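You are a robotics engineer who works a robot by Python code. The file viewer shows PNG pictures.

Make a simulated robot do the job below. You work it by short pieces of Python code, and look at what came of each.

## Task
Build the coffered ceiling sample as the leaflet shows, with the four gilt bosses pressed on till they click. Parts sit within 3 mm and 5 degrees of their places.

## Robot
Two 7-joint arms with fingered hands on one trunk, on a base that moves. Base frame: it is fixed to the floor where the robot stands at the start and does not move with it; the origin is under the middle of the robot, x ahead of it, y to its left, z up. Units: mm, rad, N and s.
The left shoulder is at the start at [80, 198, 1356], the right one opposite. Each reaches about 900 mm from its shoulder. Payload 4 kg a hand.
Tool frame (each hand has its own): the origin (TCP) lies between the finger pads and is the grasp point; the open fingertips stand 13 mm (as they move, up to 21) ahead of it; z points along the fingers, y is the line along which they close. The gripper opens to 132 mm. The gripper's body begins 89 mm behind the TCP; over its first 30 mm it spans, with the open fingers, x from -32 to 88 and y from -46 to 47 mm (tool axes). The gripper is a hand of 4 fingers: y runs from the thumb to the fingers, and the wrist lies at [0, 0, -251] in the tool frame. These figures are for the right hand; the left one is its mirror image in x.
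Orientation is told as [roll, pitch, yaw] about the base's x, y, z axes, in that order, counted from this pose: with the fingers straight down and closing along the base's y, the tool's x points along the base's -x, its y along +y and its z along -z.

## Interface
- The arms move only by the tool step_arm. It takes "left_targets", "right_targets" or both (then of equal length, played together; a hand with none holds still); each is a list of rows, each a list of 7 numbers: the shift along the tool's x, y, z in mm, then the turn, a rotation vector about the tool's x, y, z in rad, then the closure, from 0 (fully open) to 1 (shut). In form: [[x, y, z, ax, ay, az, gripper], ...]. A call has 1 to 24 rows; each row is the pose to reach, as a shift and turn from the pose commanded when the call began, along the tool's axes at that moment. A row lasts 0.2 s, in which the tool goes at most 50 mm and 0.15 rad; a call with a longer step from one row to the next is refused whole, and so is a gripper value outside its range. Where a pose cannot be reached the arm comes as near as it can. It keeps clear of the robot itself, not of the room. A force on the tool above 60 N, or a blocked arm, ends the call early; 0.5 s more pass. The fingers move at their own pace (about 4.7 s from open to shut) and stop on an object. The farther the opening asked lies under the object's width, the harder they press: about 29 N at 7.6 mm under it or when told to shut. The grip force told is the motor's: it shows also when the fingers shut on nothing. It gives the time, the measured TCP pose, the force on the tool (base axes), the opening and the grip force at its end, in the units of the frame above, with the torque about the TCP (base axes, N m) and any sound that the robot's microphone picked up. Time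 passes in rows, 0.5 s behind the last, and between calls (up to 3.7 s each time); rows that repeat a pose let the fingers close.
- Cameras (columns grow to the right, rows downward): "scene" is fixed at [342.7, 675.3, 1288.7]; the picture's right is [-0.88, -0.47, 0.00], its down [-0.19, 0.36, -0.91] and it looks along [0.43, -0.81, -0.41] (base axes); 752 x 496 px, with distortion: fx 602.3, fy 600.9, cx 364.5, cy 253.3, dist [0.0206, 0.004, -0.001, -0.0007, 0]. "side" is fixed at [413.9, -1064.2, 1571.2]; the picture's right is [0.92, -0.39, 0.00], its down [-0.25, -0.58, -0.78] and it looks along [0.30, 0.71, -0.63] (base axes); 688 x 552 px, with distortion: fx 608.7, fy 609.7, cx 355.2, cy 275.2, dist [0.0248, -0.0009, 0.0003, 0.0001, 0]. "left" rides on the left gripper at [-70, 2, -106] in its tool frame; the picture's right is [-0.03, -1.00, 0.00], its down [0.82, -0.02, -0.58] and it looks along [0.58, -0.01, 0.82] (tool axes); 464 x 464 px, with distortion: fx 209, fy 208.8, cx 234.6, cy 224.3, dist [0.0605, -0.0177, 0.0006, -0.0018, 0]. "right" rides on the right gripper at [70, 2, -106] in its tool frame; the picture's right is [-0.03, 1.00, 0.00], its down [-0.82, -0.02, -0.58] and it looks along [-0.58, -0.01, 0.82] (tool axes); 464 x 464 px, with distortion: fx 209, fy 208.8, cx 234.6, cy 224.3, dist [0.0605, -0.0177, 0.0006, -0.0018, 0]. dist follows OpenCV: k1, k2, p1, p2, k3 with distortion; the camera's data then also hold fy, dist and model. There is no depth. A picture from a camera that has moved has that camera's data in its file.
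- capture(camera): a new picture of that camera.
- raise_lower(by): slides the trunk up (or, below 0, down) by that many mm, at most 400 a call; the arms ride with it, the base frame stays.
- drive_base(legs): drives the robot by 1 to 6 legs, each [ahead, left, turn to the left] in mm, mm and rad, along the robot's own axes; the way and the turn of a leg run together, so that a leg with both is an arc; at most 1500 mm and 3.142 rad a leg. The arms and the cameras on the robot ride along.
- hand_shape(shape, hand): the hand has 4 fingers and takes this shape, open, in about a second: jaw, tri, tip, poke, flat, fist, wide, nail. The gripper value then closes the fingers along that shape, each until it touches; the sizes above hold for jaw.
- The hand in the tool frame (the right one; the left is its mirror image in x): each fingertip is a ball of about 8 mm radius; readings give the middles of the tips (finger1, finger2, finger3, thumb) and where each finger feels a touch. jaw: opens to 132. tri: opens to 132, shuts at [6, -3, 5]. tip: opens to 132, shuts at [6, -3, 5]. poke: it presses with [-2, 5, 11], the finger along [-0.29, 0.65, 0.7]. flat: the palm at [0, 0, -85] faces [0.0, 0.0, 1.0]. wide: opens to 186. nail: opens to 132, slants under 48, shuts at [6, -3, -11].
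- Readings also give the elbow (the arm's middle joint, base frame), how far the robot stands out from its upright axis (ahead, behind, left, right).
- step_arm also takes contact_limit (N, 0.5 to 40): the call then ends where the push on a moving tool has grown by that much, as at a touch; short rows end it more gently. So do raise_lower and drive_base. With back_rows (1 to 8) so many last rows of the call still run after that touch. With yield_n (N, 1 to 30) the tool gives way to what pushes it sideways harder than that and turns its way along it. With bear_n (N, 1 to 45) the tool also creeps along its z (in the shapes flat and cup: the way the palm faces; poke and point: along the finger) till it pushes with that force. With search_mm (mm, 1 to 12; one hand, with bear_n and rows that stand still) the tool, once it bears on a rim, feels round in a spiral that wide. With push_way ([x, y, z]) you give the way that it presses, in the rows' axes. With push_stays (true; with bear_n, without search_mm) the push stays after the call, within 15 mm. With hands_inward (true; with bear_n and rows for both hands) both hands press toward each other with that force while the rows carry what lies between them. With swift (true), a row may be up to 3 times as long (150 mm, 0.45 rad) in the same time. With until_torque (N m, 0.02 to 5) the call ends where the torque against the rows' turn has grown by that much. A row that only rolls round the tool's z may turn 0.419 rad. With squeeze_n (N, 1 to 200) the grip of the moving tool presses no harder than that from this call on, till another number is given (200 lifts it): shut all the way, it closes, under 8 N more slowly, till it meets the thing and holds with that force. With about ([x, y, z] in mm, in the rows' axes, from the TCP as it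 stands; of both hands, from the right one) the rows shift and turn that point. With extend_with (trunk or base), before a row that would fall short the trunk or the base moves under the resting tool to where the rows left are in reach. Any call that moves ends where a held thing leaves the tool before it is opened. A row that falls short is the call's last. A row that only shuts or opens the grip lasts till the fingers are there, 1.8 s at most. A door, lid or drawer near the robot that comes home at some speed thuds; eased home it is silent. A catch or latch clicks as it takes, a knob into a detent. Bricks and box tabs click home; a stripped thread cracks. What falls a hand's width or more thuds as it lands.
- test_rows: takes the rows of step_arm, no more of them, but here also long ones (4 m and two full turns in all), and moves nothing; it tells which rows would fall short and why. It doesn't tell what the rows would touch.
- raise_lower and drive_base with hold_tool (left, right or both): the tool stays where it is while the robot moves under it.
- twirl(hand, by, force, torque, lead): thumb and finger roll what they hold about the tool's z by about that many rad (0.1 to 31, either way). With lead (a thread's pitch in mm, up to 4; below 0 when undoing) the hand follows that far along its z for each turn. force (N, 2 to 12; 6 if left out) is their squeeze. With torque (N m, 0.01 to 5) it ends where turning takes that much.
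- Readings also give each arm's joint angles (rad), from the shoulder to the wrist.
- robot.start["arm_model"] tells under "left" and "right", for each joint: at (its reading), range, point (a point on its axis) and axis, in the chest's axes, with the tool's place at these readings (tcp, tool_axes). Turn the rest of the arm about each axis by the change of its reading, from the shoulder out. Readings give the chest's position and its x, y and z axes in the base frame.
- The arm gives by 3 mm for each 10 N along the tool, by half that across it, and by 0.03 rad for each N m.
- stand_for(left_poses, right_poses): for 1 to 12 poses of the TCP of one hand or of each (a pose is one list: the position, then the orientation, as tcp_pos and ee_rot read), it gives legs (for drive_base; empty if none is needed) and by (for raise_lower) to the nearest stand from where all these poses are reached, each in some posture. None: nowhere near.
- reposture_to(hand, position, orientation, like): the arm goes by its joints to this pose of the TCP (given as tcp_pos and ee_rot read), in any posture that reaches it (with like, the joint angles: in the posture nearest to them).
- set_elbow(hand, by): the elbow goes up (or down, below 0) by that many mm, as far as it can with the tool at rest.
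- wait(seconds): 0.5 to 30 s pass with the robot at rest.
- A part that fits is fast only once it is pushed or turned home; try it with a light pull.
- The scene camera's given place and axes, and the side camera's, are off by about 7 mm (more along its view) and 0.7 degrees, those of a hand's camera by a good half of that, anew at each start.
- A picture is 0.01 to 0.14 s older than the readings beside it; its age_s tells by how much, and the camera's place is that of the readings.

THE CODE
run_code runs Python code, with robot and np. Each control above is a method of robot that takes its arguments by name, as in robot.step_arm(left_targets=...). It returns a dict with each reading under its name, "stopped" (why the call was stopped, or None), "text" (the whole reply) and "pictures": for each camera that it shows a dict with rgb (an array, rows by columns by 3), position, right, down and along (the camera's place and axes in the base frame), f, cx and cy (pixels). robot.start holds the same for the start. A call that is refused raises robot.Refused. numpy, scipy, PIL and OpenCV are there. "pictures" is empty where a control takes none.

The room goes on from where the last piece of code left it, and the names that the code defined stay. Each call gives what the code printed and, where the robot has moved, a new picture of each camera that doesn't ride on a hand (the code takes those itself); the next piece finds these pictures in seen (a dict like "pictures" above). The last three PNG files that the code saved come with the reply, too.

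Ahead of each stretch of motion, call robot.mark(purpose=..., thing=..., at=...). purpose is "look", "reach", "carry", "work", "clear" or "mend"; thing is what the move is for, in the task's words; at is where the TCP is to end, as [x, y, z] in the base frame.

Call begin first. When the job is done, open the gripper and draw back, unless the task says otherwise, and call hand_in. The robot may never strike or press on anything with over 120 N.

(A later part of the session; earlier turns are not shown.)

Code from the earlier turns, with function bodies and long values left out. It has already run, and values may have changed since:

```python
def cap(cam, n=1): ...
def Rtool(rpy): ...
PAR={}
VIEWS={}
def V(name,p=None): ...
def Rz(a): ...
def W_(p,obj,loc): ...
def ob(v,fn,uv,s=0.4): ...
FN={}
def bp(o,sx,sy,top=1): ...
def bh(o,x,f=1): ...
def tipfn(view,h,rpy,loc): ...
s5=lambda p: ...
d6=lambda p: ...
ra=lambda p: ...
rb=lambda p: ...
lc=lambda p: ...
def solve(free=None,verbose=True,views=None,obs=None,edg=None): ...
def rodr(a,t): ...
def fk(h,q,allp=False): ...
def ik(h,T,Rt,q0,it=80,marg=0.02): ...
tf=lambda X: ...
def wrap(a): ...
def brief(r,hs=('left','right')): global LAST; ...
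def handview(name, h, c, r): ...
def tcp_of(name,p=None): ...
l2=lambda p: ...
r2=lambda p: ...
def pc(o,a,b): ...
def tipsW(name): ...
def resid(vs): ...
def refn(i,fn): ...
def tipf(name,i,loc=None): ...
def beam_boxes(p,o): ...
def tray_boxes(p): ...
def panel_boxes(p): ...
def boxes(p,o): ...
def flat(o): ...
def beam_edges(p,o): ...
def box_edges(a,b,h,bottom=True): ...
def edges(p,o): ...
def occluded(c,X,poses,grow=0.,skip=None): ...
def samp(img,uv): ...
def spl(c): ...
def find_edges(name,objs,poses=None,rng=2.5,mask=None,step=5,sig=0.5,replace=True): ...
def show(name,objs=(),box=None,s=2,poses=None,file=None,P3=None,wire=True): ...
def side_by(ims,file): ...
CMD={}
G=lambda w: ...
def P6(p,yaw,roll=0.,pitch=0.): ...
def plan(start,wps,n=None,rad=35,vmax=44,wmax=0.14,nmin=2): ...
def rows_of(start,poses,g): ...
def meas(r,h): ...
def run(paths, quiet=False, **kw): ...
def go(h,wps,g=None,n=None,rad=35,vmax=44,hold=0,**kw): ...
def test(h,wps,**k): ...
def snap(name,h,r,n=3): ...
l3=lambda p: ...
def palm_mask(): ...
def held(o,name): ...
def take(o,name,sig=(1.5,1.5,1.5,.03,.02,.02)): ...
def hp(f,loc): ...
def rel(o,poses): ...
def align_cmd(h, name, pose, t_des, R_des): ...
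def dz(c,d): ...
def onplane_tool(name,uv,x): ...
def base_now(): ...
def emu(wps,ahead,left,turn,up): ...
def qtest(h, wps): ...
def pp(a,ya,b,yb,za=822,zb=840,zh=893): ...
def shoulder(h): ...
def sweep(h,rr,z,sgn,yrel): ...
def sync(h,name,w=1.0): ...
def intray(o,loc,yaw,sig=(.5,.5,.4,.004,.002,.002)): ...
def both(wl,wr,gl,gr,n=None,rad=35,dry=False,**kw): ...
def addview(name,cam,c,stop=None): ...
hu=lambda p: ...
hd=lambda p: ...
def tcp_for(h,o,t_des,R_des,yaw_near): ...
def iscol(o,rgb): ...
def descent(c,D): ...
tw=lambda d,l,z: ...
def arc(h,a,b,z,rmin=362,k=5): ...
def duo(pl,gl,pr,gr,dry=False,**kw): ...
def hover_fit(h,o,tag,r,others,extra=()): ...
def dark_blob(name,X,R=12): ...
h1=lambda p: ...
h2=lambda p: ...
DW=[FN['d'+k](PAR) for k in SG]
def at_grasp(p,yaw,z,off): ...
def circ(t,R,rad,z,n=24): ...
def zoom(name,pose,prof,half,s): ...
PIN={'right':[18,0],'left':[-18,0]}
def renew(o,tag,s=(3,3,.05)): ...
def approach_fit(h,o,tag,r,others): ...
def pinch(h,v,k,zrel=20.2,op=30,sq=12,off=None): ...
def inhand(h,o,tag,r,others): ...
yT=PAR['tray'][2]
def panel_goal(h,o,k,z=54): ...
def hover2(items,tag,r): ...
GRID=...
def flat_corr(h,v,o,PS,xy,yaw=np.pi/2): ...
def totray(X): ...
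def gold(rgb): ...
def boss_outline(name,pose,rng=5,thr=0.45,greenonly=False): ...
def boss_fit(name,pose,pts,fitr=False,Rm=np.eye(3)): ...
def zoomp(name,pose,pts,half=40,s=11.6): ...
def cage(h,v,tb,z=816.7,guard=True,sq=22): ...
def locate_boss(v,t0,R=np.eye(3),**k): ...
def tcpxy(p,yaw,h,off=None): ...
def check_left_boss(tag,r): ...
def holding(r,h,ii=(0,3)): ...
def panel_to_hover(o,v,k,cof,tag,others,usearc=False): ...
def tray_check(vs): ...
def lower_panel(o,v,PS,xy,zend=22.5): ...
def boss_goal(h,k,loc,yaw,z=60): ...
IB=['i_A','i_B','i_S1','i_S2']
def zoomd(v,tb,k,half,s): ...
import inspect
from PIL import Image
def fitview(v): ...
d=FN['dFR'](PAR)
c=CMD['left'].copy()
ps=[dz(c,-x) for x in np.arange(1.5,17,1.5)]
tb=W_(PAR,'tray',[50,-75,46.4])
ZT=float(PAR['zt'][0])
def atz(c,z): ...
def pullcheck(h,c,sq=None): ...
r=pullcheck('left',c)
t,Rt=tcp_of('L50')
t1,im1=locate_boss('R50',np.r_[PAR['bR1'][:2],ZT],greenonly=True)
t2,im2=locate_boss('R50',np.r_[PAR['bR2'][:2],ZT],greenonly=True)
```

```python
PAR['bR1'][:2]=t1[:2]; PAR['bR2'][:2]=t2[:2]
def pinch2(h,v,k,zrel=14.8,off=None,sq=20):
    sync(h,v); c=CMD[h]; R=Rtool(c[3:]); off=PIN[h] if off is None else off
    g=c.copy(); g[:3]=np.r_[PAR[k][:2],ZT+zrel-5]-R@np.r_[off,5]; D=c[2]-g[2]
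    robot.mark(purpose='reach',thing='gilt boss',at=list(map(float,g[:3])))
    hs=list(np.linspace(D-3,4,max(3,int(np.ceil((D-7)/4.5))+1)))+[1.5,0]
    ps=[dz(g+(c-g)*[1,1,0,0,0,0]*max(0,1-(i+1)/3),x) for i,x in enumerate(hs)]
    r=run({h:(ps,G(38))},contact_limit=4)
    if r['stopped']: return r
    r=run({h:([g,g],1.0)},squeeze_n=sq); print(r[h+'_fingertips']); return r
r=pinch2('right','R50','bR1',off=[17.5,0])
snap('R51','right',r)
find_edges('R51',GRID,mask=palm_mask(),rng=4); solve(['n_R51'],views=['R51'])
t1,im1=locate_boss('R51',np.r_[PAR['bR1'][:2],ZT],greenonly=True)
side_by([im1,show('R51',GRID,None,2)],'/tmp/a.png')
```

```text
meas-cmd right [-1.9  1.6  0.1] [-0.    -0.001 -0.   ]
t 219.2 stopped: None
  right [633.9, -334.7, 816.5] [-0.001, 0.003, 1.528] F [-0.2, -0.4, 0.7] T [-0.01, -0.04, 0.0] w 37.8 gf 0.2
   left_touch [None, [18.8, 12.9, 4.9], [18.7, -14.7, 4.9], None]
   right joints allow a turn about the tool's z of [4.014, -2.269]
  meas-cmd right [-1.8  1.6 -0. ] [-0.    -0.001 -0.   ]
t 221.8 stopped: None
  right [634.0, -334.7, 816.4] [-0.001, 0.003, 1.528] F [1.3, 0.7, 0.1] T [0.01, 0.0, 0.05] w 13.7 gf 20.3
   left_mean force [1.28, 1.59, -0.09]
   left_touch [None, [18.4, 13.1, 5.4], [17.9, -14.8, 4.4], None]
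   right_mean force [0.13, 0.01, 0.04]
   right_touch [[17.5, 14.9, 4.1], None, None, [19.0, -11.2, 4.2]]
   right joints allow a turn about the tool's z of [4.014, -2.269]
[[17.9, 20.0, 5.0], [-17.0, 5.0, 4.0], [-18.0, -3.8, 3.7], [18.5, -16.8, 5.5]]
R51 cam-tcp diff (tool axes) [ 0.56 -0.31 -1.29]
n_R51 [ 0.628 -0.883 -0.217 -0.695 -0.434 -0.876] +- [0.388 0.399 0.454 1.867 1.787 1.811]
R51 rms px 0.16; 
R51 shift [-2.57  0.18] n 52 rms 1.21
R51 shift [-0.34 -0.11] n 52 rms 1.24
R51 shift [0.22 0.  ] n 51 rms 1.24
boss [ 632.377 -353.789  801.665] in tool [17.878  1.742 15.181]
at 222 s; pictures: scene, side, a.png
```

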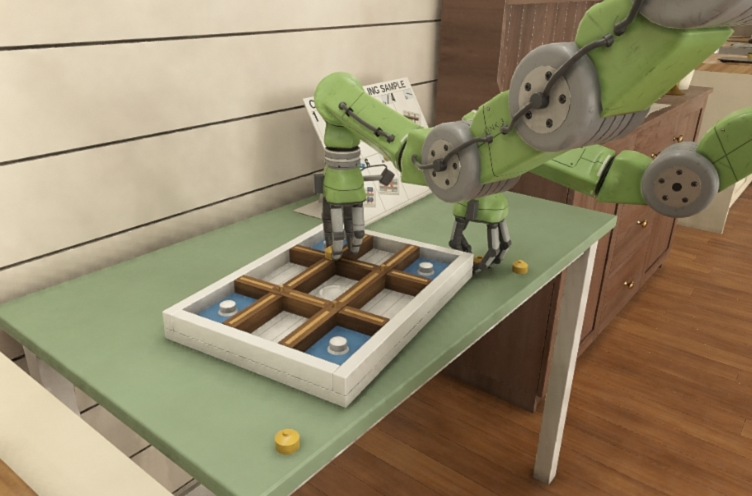

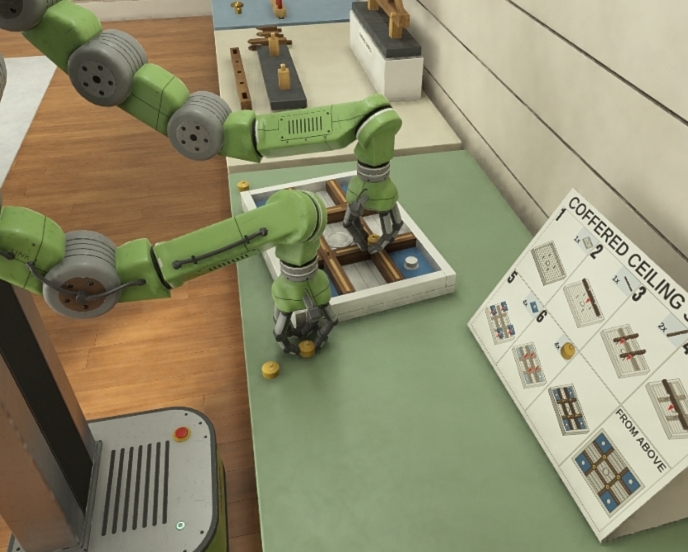

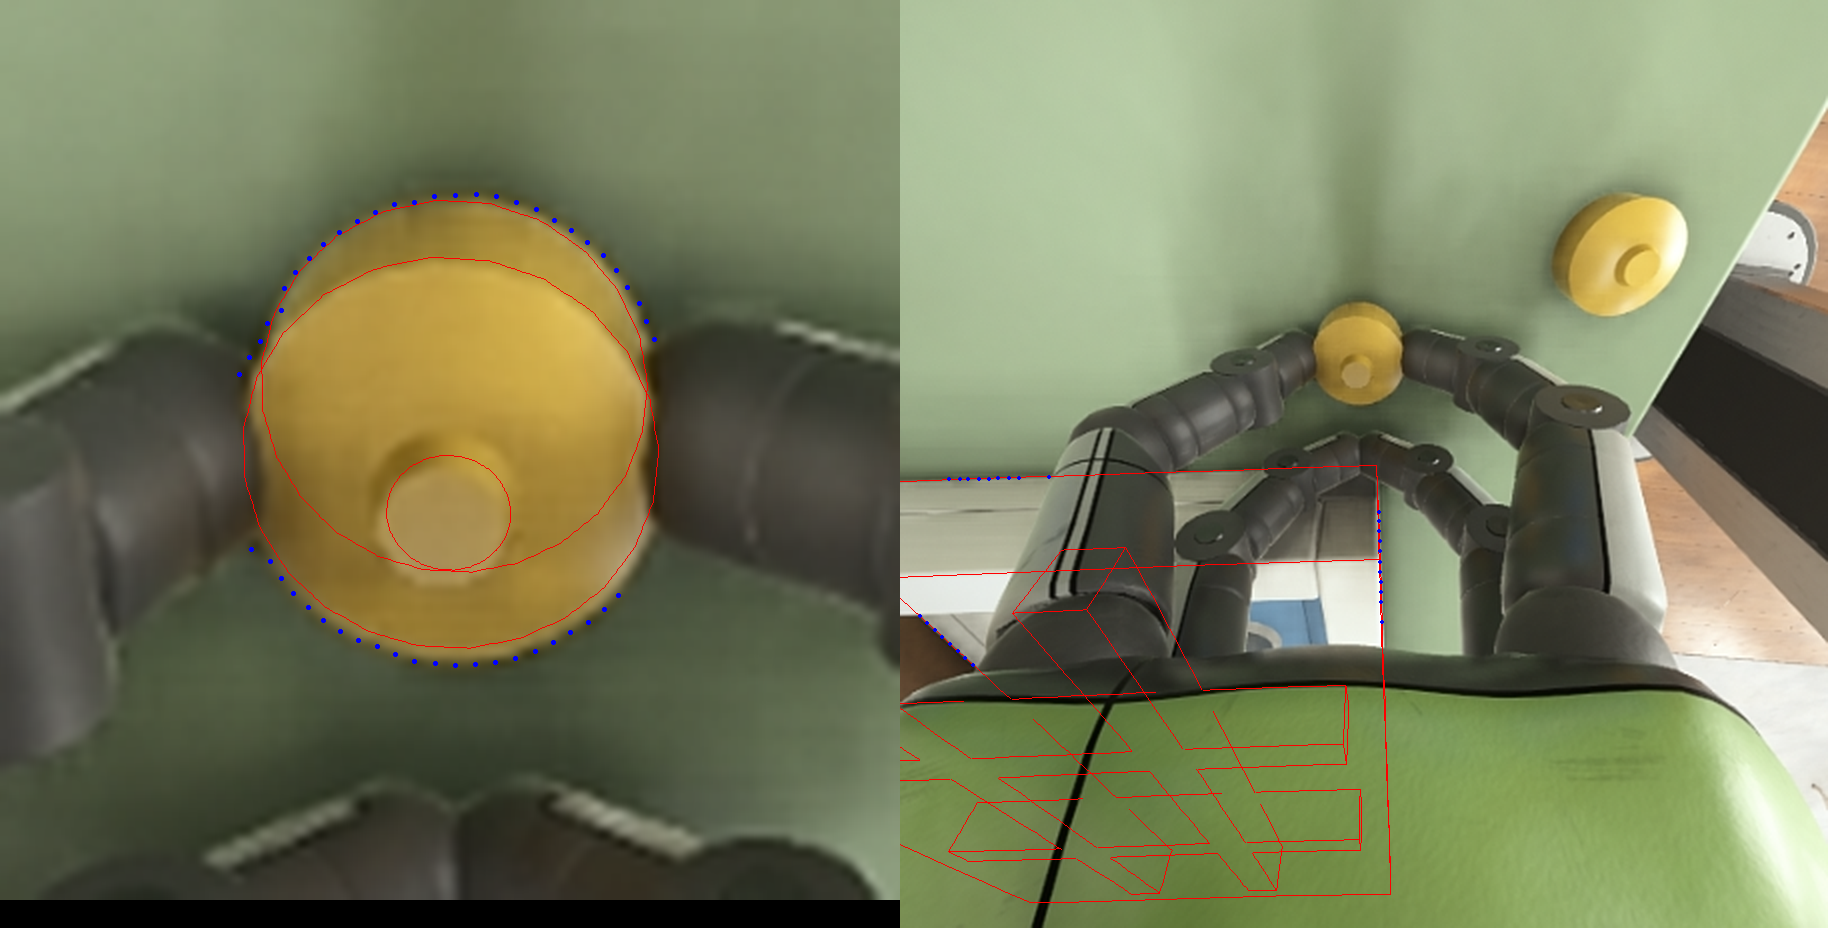

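```python
BOSS_R=np.array([17.9,1.7,14.6])
yL=yT+1.25*np.pi; yR=yT+np.pi/4
cl=CMD['left'].copy(); cr=CMD['right'].copy()
gl=at_grasp(PAR['bNL'],yL,ZT+42,PIN['left']); gr=boss_goal('right','NR',BOSS_R,yR,z=63)
pl=plan(cl,[atz(cl,125),atz(gl,125),gl],rad=[35,45])
up=atz(cr,105); up[1]-=8
pr=plan(cr,[up,atz(gr,105),gr],n=len(pl),rad=[30,20])
print(len(pl),len(pr),np.linalg.norm(pl[:,:2]-pr[:,:2],axis=1).round())
robot.mark(purpose='clear',thing='gilt boss',at=list(map(float,cl[:3])))
r=run({'left':([cl],G(38))})
robot.mark(purpose='carry',thing='gilt boss (left hand reaches for the next)',at=list(map(float,gr[:3])))
r=duo(pl,G(38),pr,1.0)
snap('R52','right',r); snap('L52','left',r); fitview('R52')
side_by([show('L52',GRID,None,2,P3=DW),show('R52',GRID,None,2,P3=DW)],'/tmp/a.png')
```

```text
15 15 [250. 253. 271. 289. 293. 300. 310. 324. 340. 358. 378. 400. 400. 396. 396.]
  meas-cmd left [ 0.1 -1.9  0.6] [-0.006  0.001  0.001]
t 223.5 stopped: None
  left [830.3, -182.3, 866.0] [-0.003, 0.002, -2.393] F [0.7, -0.1, 0.8] T [0.02, 0.03, -0.02] w 43.4 gf 0.1
   left_mean force [0.83, 1.0, -0.08]
   right_mean force [-0.05, 0.09, -0.03]
   right_touch [[17.6, 15.0, 4.3], None, None, [18.3, -12.2, 3.8]]
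   left joints allow a turn about the tool's z of [5.061, -0.873]
15 every row is in reach
left 
  meas-cmd left [ 0.5 -0.5  1.5] [-0.001  0.002  0.001]
  meas-cmd right [-1.4  1.9  0.2] [ 0.002  0.    -0.001]
t 227.7 stopped: None
  left [685.9, 234.6, 845.2] [-0.001, 0.002, -2.393] F [-0.3, 0.7, 0.6] T [-0.04, -0.01, 0.01] w 40.2 gf 0.0
  right [756.3, -152.1, 879.5] [0.002, 0.0, 0.747] F [-0.4, 0.5, 0.2] T [0.01, 0.02, 0.01] w 13.7 gf 20.6
   right_touch [[17.4, 15.2, 3.1], None, None, [19.5, -12.0, 3.6]]
   left joints allow a turn about the tool's z of [4.189, -2.094]
   right joints allow a turn about the tool's z of [2.793, -3.316]
R52 cam-tcp diff (tool axes) [-0.32 -2.27 -0.7 ]
L52 cam-tcp diff (tool axes) [-1.52 -1.59  0.66]
n_R52 [-0.834 -0.041 -1.016 -1.551 -4.413 -0.551] +- [0.18  0.152 0.132 0.605 0.89  0.571]
R52 rms px 0.45;
at 228 s; pictures: scene, side, a.png
```

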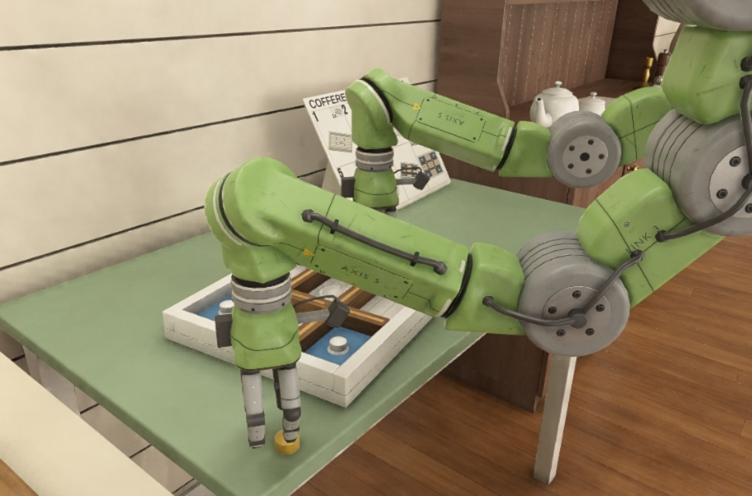

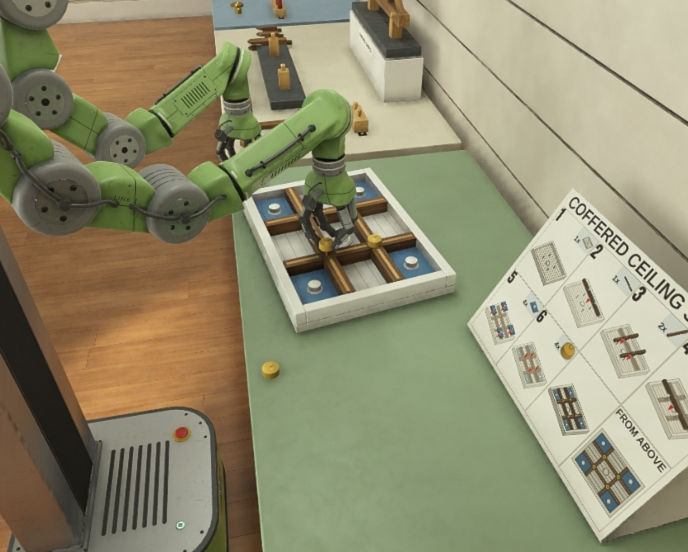

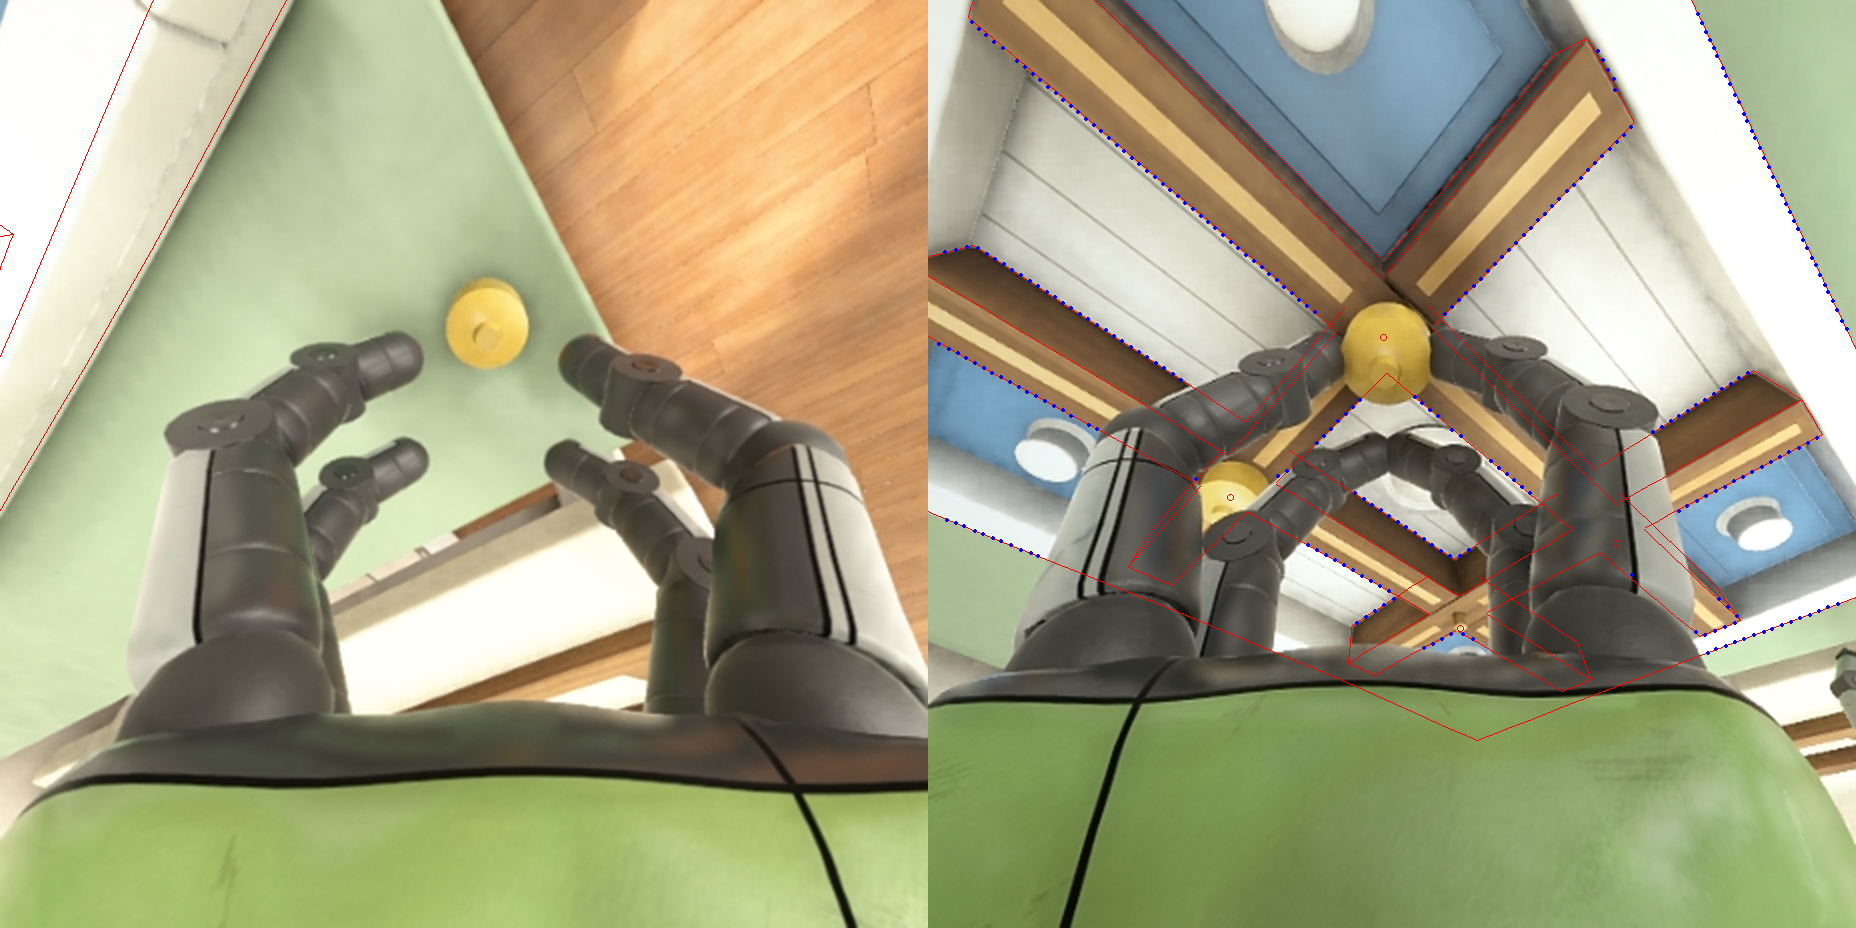

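```python
solve(['n_R52']+IB,views=['R52'])
t,Rt=tcp_of('R52'); print(totray(t))
tb=t+Rt@np.array([17.88,1.74,15.1]); print(totray(tb))
addview('si52','side',cap('side',8))
a=[Image.fromarray(VIEWS[v][1]['rgb']).crop((190,137,270,217)).resize((640,640),Image.LANCZOS) for v in ('R51','R52')]
side_by(a+[zoomd('R52',tb,'NR',40,8)],'/tmp/a.png')
side_by([zoomd('si52',tb,'NR',24,16),zoomd('si52',W_(PAR,'tray',[50,-75,46.4]),'FR',24,16)],'/tmp/b.png')
```

```text
n_R52 [-0.303 -0.331 -0.543 -2.061 -1.929  0.153] +- [0.371 0.445 0.263 0.945 1.457 1.173]
i_A [-0.096  0.285  0.327  0.     0.     0.001] +- [0.264 0.403 0.146 0.002 0.001 0.002]
i_B [ 0.732  0.233  0.323 -0.     0.     0.001] +- [0.238 0.506 0.144 0.002 0.001 0.001]
i_S1 [-0.001 -0.437  0.326  0.     0.    -0.002] +- [0.6   0.343 0.146 0.002 0.001 0.002]
i_S2 [-0.514  0.115  0.312 -0.     0.    -0.001] +- [0.162 0.36  0.15  0.002 0.001 0.002]
R52 rms px 0.32; 
[-36.772 -62.91   77.646]
[-50.642 -74.324  62.544]
at 228 s; pictures: a.png, b.png
```

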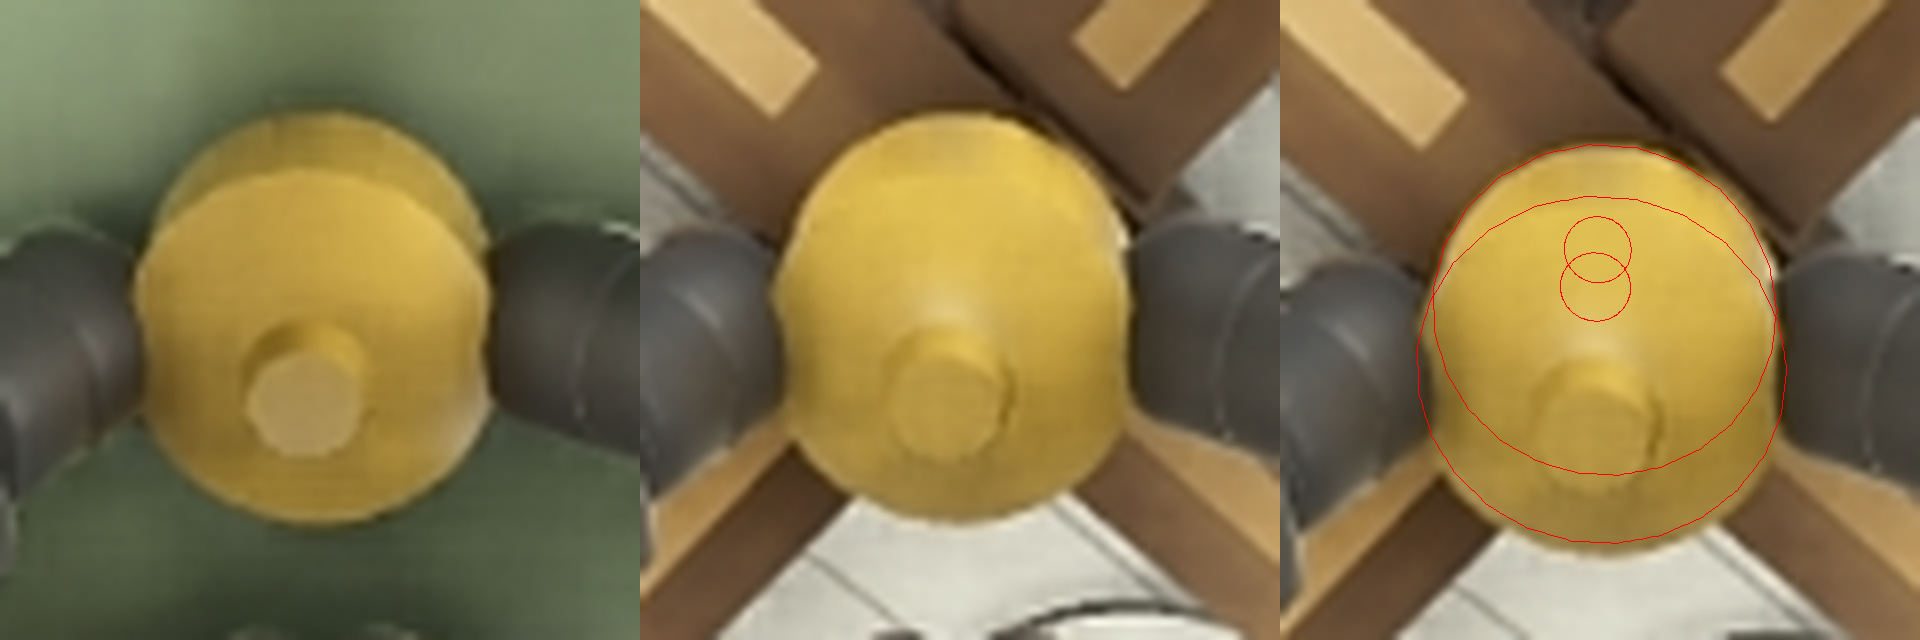

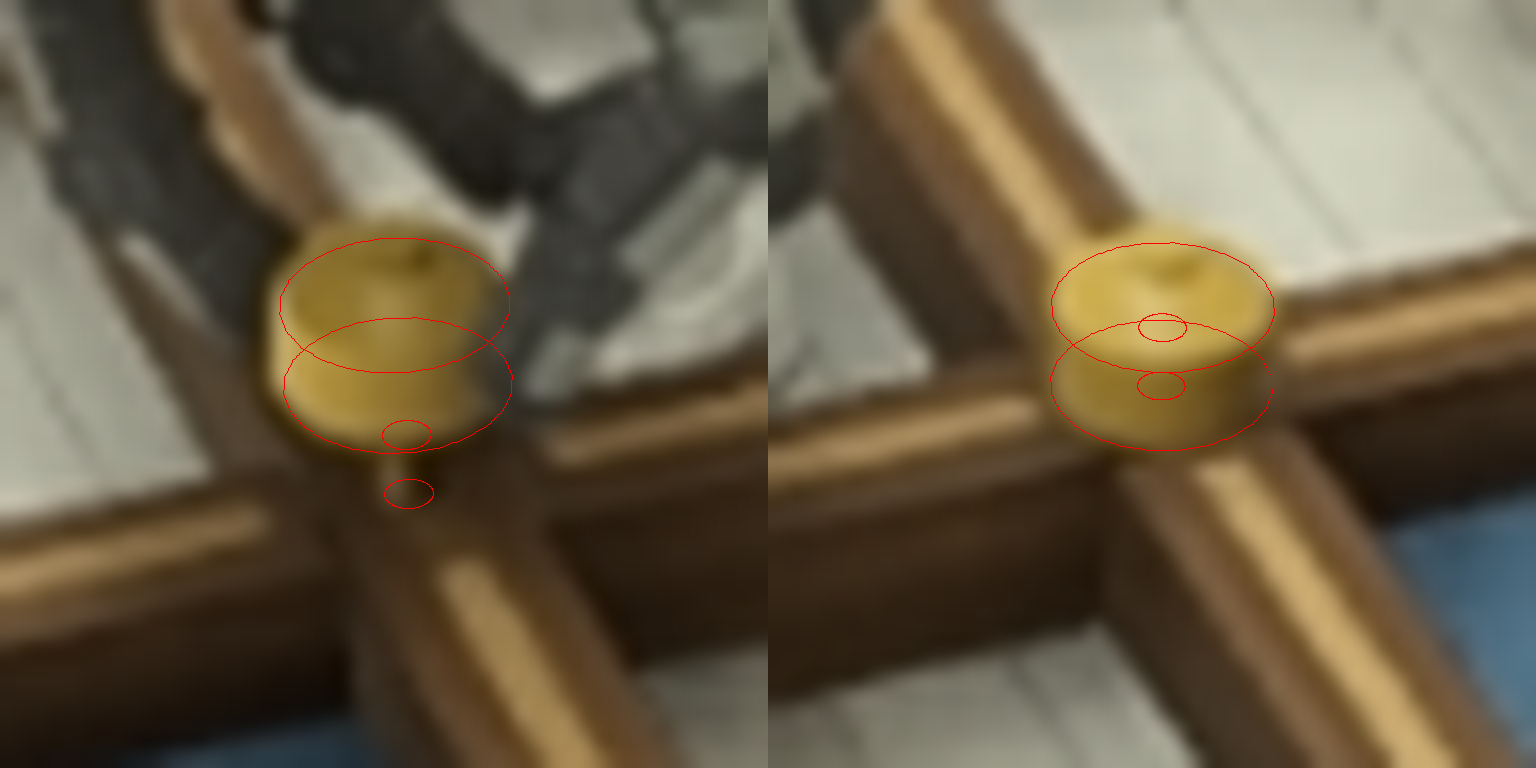

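```python
def seat(h,v,k,tb,press=True):
    sync(h,v); d=FN['d'+k](PAR); c=CMD[h].copy(); c[:2]+=d[:2]-tb[:2]; z0=tb[2]-ZT; D=z0-49.8
    robot.mark(purpose='carry',thing='gilt boss',at=list(map(float,dz(c,-D)[:3])))
    xs=[1,2.5]+list(np.linspace(4.5,D,6))
    r=run({h:([dz(c,-x) for x in xs],1.0)},contact_limit=3)
    zb=r[h+'_tcp_pos'][2]-c[2]+z0; print('boss bottom ~',zb)
    if r['stopped'] and zb>52.5 or not press: return r,c
    home=dz(c,-(z0-46.4)); robot.mark(purpose='work',thing='gilt boss (press till it clicks)',at=list(map(float,home[:3])))
    s=CMD[h].copy(); r=run({h:([dz(s,-x) for x in np.arange(1.5,12.1,1.5)],1.0)},contact_limit=16)
    return r,c
r,c=seat('right','R52','NR',tb); print(r['right_fingertips'])
snap('R53','right',r); fitview('R53'); t,Rt=tcp_of('R53'); print(totray(t))
tb=W_(PAR,'tray',[-50,-75,46.4]); addview('si53','side',cap('side',8))
side_by([zoomd('si53',tb,'NR',24,16),zoomd('R53',tb,'NR',48,8)],'/tmp/b.png')
```

```text
meas-cmd right [ 1.1  0.9 -0.6] [ 0.003  0.    -0.001]
t 229.7 stopped: None
  right [758.8, -153.2, 866.0] [0.002, 0.0, 0.746] F [-0.6, -0.2, -0.6] T [0.04, -0.02, -0.03] w 13.7 gf 20.3
   right_touch [[17.9, 15.4, 3.2], None, None, [18.8, -11.8, 4.1]]
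   right joints allow a turn about the tool's z of [2.793, -3.491]
boss bottom ~ 49.23281848181284
  meas-cmd right [0.7 1.6 7.7] [-0.     0.007 -0.   ]
t 232.2 stopped: stopped in row 8 (right hand): the force on the tool changed by as much as was asked; the commanded pose now lies on the row's line, as far along as the tool got
  right [758.4, -152.5, 862.3] [-0.001, 0.007, 0.747] F [-0.7, -1.4, 2.6] T [-0.05, 0.04, 0.01] w 14.2 gf 20.2
   right_touch [[18.1, 16.7, 5.2], None, None, [19.5, -11.7, 4.0]]
   right joints allow a turn about the tool's z of [2.793, -3.491]
   heard snap
   stopped in row 8 (right hand) the force on the tool changed by as much as was asked; the commanded pose now lies on the row's line, as far along as the tool got
[[17.9, 19.6, 3.8], [-17.0, 5.0, 4.0], [-18.0, -3.8, 3.7], [18.5, -16.8, 5.5]]
R53 cam-tcp diff (tool axes) [ 0.82 -1.4   0.29]
n_R53 [-0.319 -0.382 -0.492 -1.243 -1.232  1.147] +- [0.151 0.131 0.11  0.555 0.771 0.605]
R53 rms px 0.38; 
[-35.507 -63.244  60.008]
at 232 s; pictures: scene, side, b.png
```

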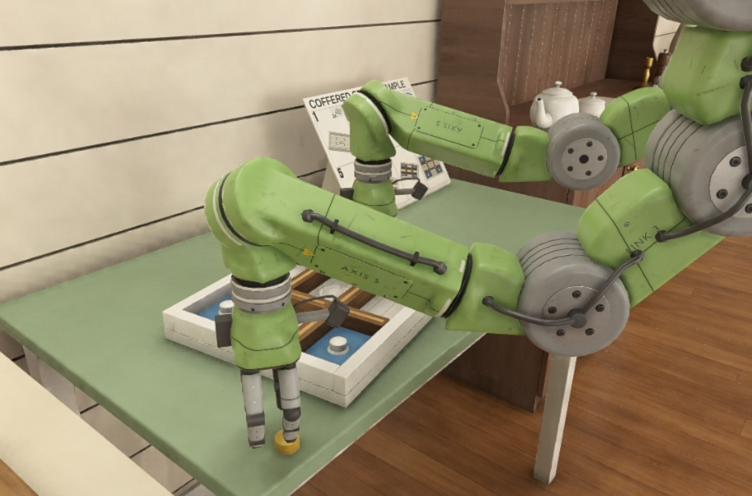

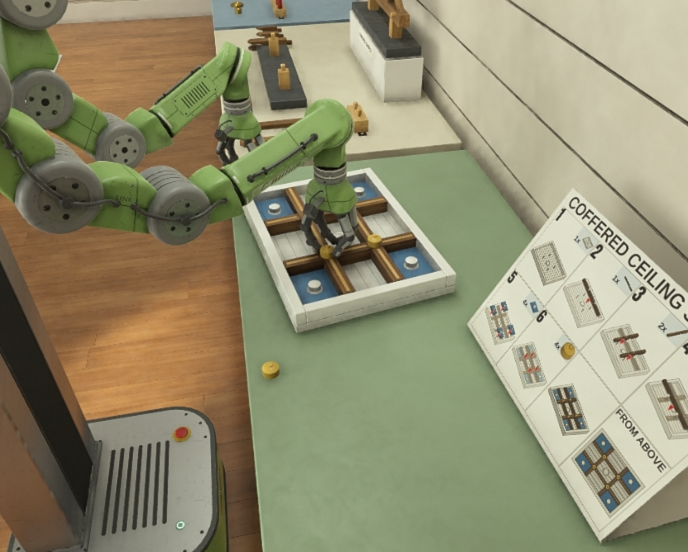

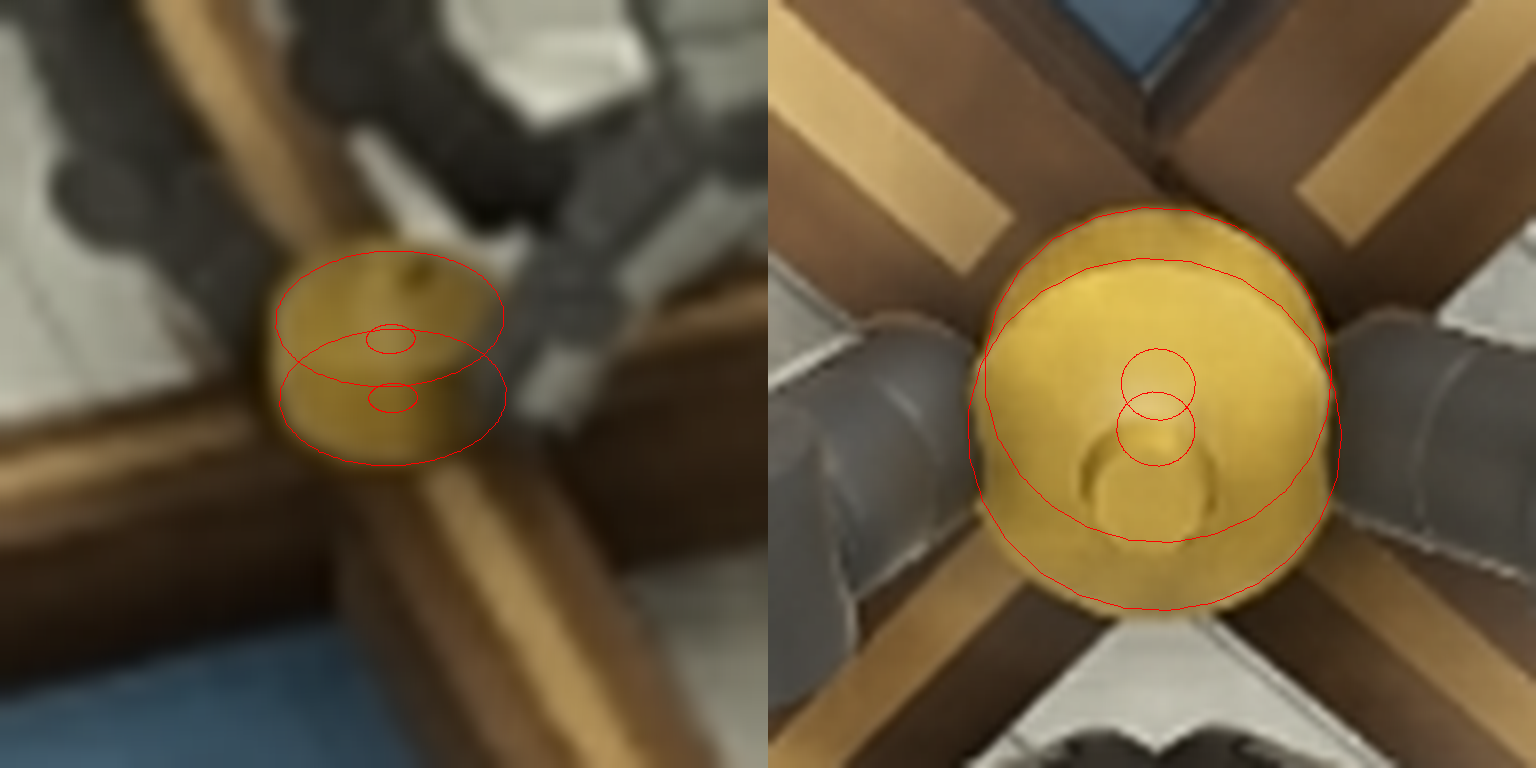

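```python
def lightpull(h,up=4.0):
    s=CMD[h].copy(); robot.mark(purpose='work',thing='gilt boss (light pull)',at=list(map(float,dz(s,up)[:3])))
    return run({h:([dz(s,up/2),dz(s,up),dz(s,up),dz(s,up)],1.0)})
r=lightpull('right')
snap('R54','right',r); fitview('R54'); t,Rt=tcp_of('R54'); print(totray(t))
snap('L54','left',r)
t1,im1=locate_boss('L54',np.r_[PAR['bNL'][:2],ZT],greenonly=True)
t1b,im1b=locate_boss('L52',np.r_[PAR['bNL'][:2],ZT],greenonly=True)
side_by([zoomd('R54',tb,'NR',48,8),im1],'/tmp/b.png')
```

```text
meas-cmd right [-0.6 -1.2 -4.1] [-0.002 -0.006 -0.004]
t 233.5 stopped: None
  right [757.8, -153.7, 862.2] [-0.003, 0.001, 0.743] F [-1.6, 0.2, -4.8] T [0.04, -0.08, -0.04] w 13.4 gf 19.6
   left_mean force [-0.12, 0.16, -0.2]
   right_mean force [-1.9, 0.06, -5.99]
   right_touch [[17.9, 16.4, 3.6], None, None, [18.9, -11.5, 4.1]]
   right joints allow a turn about the tool's z of [2.793, -3.491]
R54 cam-tcp diff (tool axes) [-1.41 -1.33 -0.93]
n_R54 [-0.418 -0.571  0.351 -0.268 -1.033  1.344] +- [0.154 0.132 0.112 0.546 0.782 0.602]
R54 rms px 0.4; 
[-35.421 -63.732  61.396]
L54 cam-tcp diff (tool axes) [-1.66 -1.52  0.7 ]
L54 shift [-0.42 -0.26] n 64 rms 0.41
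L54 shift [-0.01  0.01] n 64 rms 0.39
L54 shift [0.01 0.  ] n 64 rms 0.39
boss [671.788 222.642 801.665] in tool [-17.79   -0.036  43.086]
L52 shift [-0.46 -0.32] n 67 rms 0.41
L52 shift [-0.01  0.01] n 67 rms 0.38
L52 shift [ 0.   -0.01] n 67 rms 0.39
boss [671.749 222.577 801.665] in tool [-17.878   0.014  43.17 ]
at 234 s; pictures: scene, side, b.png
```

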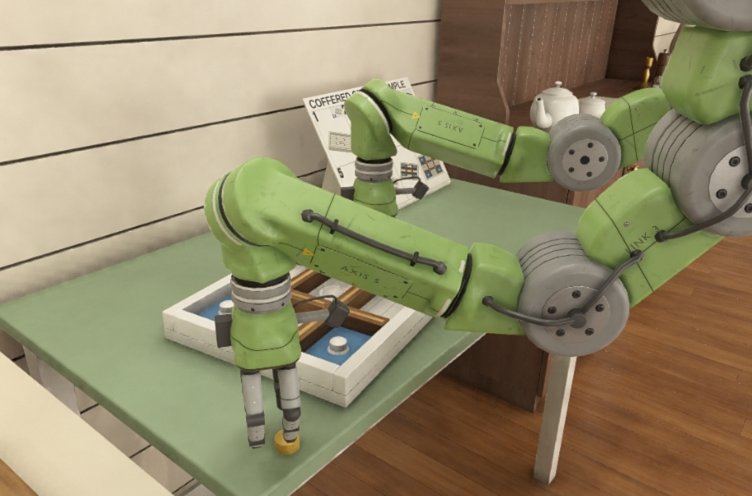

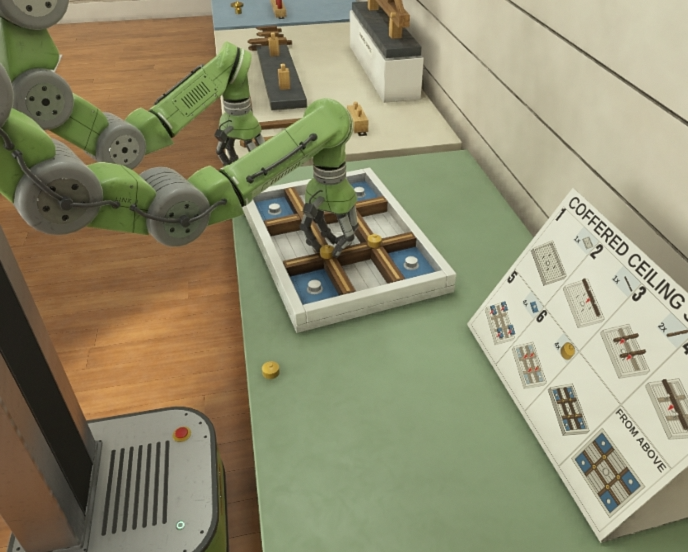

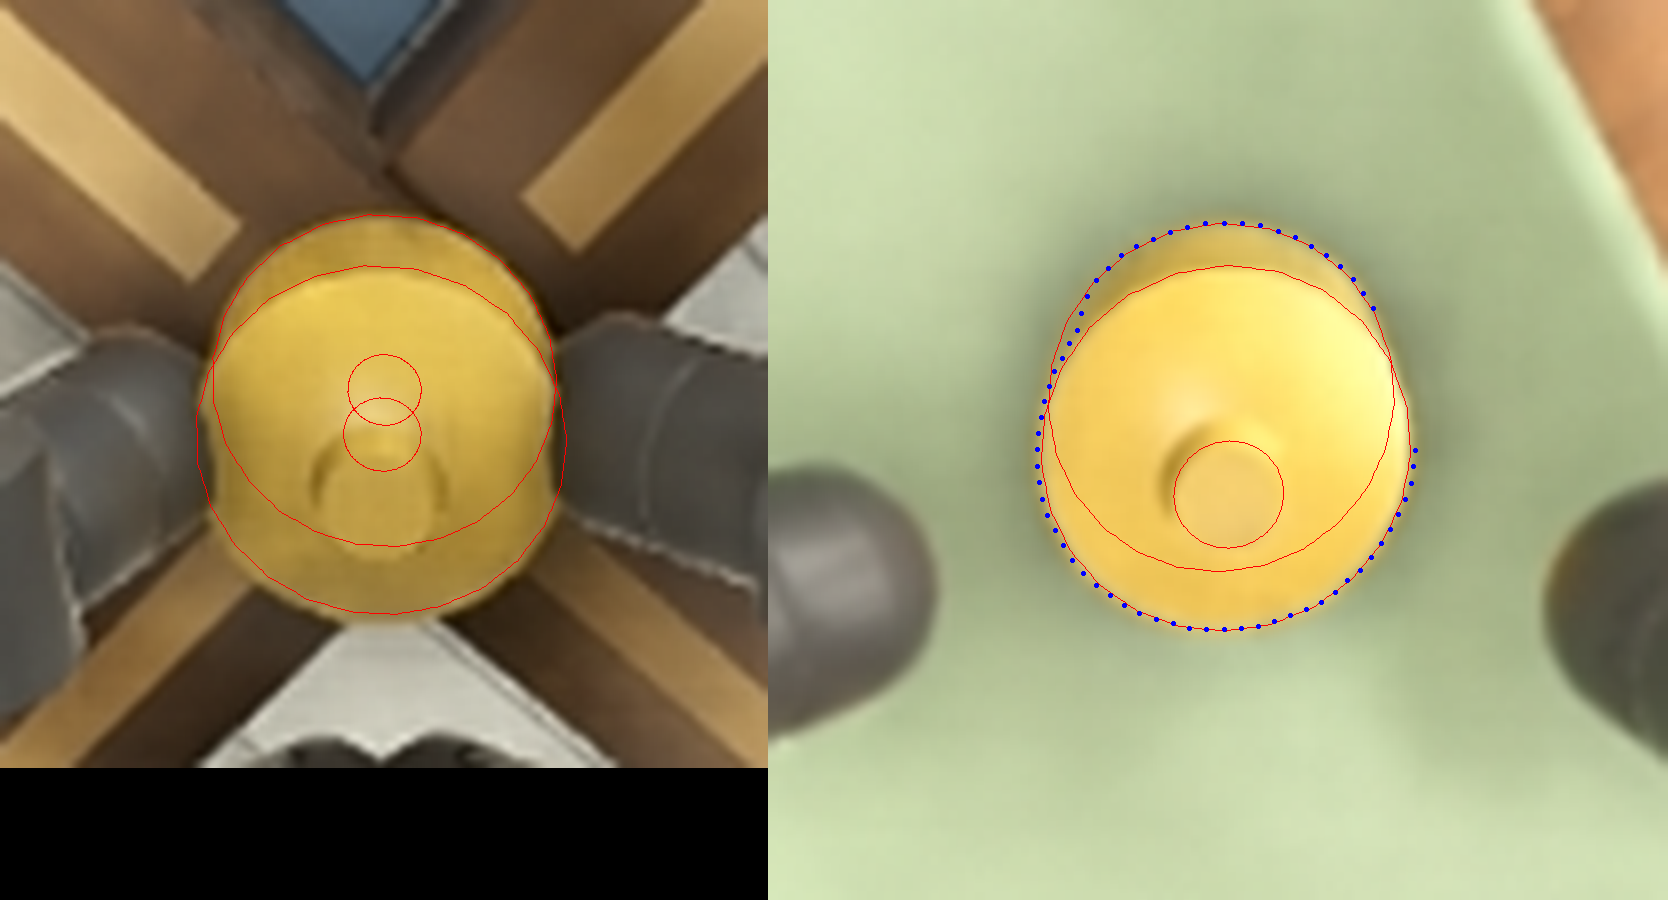

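```python
cr=CMD['right'].copy()
robot.mark(purpose='clear',thing='gilt boss',at=list(map(float,cr[:3])))
r=run({'right':([cr],G(38))})
PAR['bNL'][:2]=t1[:2]
r=pinch2('left','L54','bNL',zrel=14.6)
snap('L55','left',r)
t1,im1=locate_boss('L55',np.r_[PAR['bNL'][:2],ZT],greenonly=True)
side_by([im1,show('L55',GRID,None,2)],'/tmp/a.png')
```

```text
meas-cmd right [-0.8 -1.  -4.3] [-0.001 -0.003 -0.001]
t 235.7 stopped: None
  right [757.6, -153.5, 862.0] [-0.002, 0.004, 0.746] F [0.5, -0.8, 0.0] T [0.03, -0.02, 0.01] w 38.8 gf 0.1
   left_mean force [0.0, -0.05, 0.16]
   right_mean force [0.08, 0.21, -0.84]
   right_touch [None, [-22.7, 27.1, 15.5], None, None]
   right joints allow a turn about the tool's z of [2.793, -3.491]
  meas-cmd left [-1.  -0.1 -1.4] [-0.  0.  0.]
t 237.7 stopped: None
  left [684.0, 234.8, 814.9] [-0.001, 0.0, -2.393] F [0.3, -0.4, 0.2] T [0.02, 0.01, -0.04] w 40.2 gf 0.1
   right_touch [None, [-23.4, 26.1, 14.7], None, None]
   left joints allow a turn about the tool's z of [4.189, -2.094]
  meas-cmd left [-1.   0.  -1.2] [-0.  0.  0.]
t 240.0 stopped: None
  left [684.0, 234.9, 815.1] [-0.001, 0.0, -2.393] F [0.1, -0.1, 0.3] T [0.04, 0.02, 0.02] w 16.9 gf 20.3
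   left_mean force [0.13, 0.07, 0.02]
   left_touch [[-18.8, 12.9, 3.3], None, None, [-17.9, -15.3, 3.0]]
   right_mean force [-0.08, -0.08, 0.42]
   left joints allow a turn about the tool's z of [4.189, -2.094]
[[-17.7, 17.1, 4.6], [17.9, 5.2, 3.6], [18.3, -4.8, 3.7], [-18.4, -20.1, 4.6]]
L55 cam-tcp diff (tool axes) [ 0.08 -2.36 -1.  ]
L55 shift [-1.87  2.1 ] n 48 rms 0.74
L55 shift [-0.02  0.07] n 47 rms 0.74
L55 shift [ 0.01 -0.  ] n 47 rms 0.74
boss [669.908 224.805 801.665] in tool [-17.236  -1.     13.937]
at 240 s; pictures: scene, side, a.png
```

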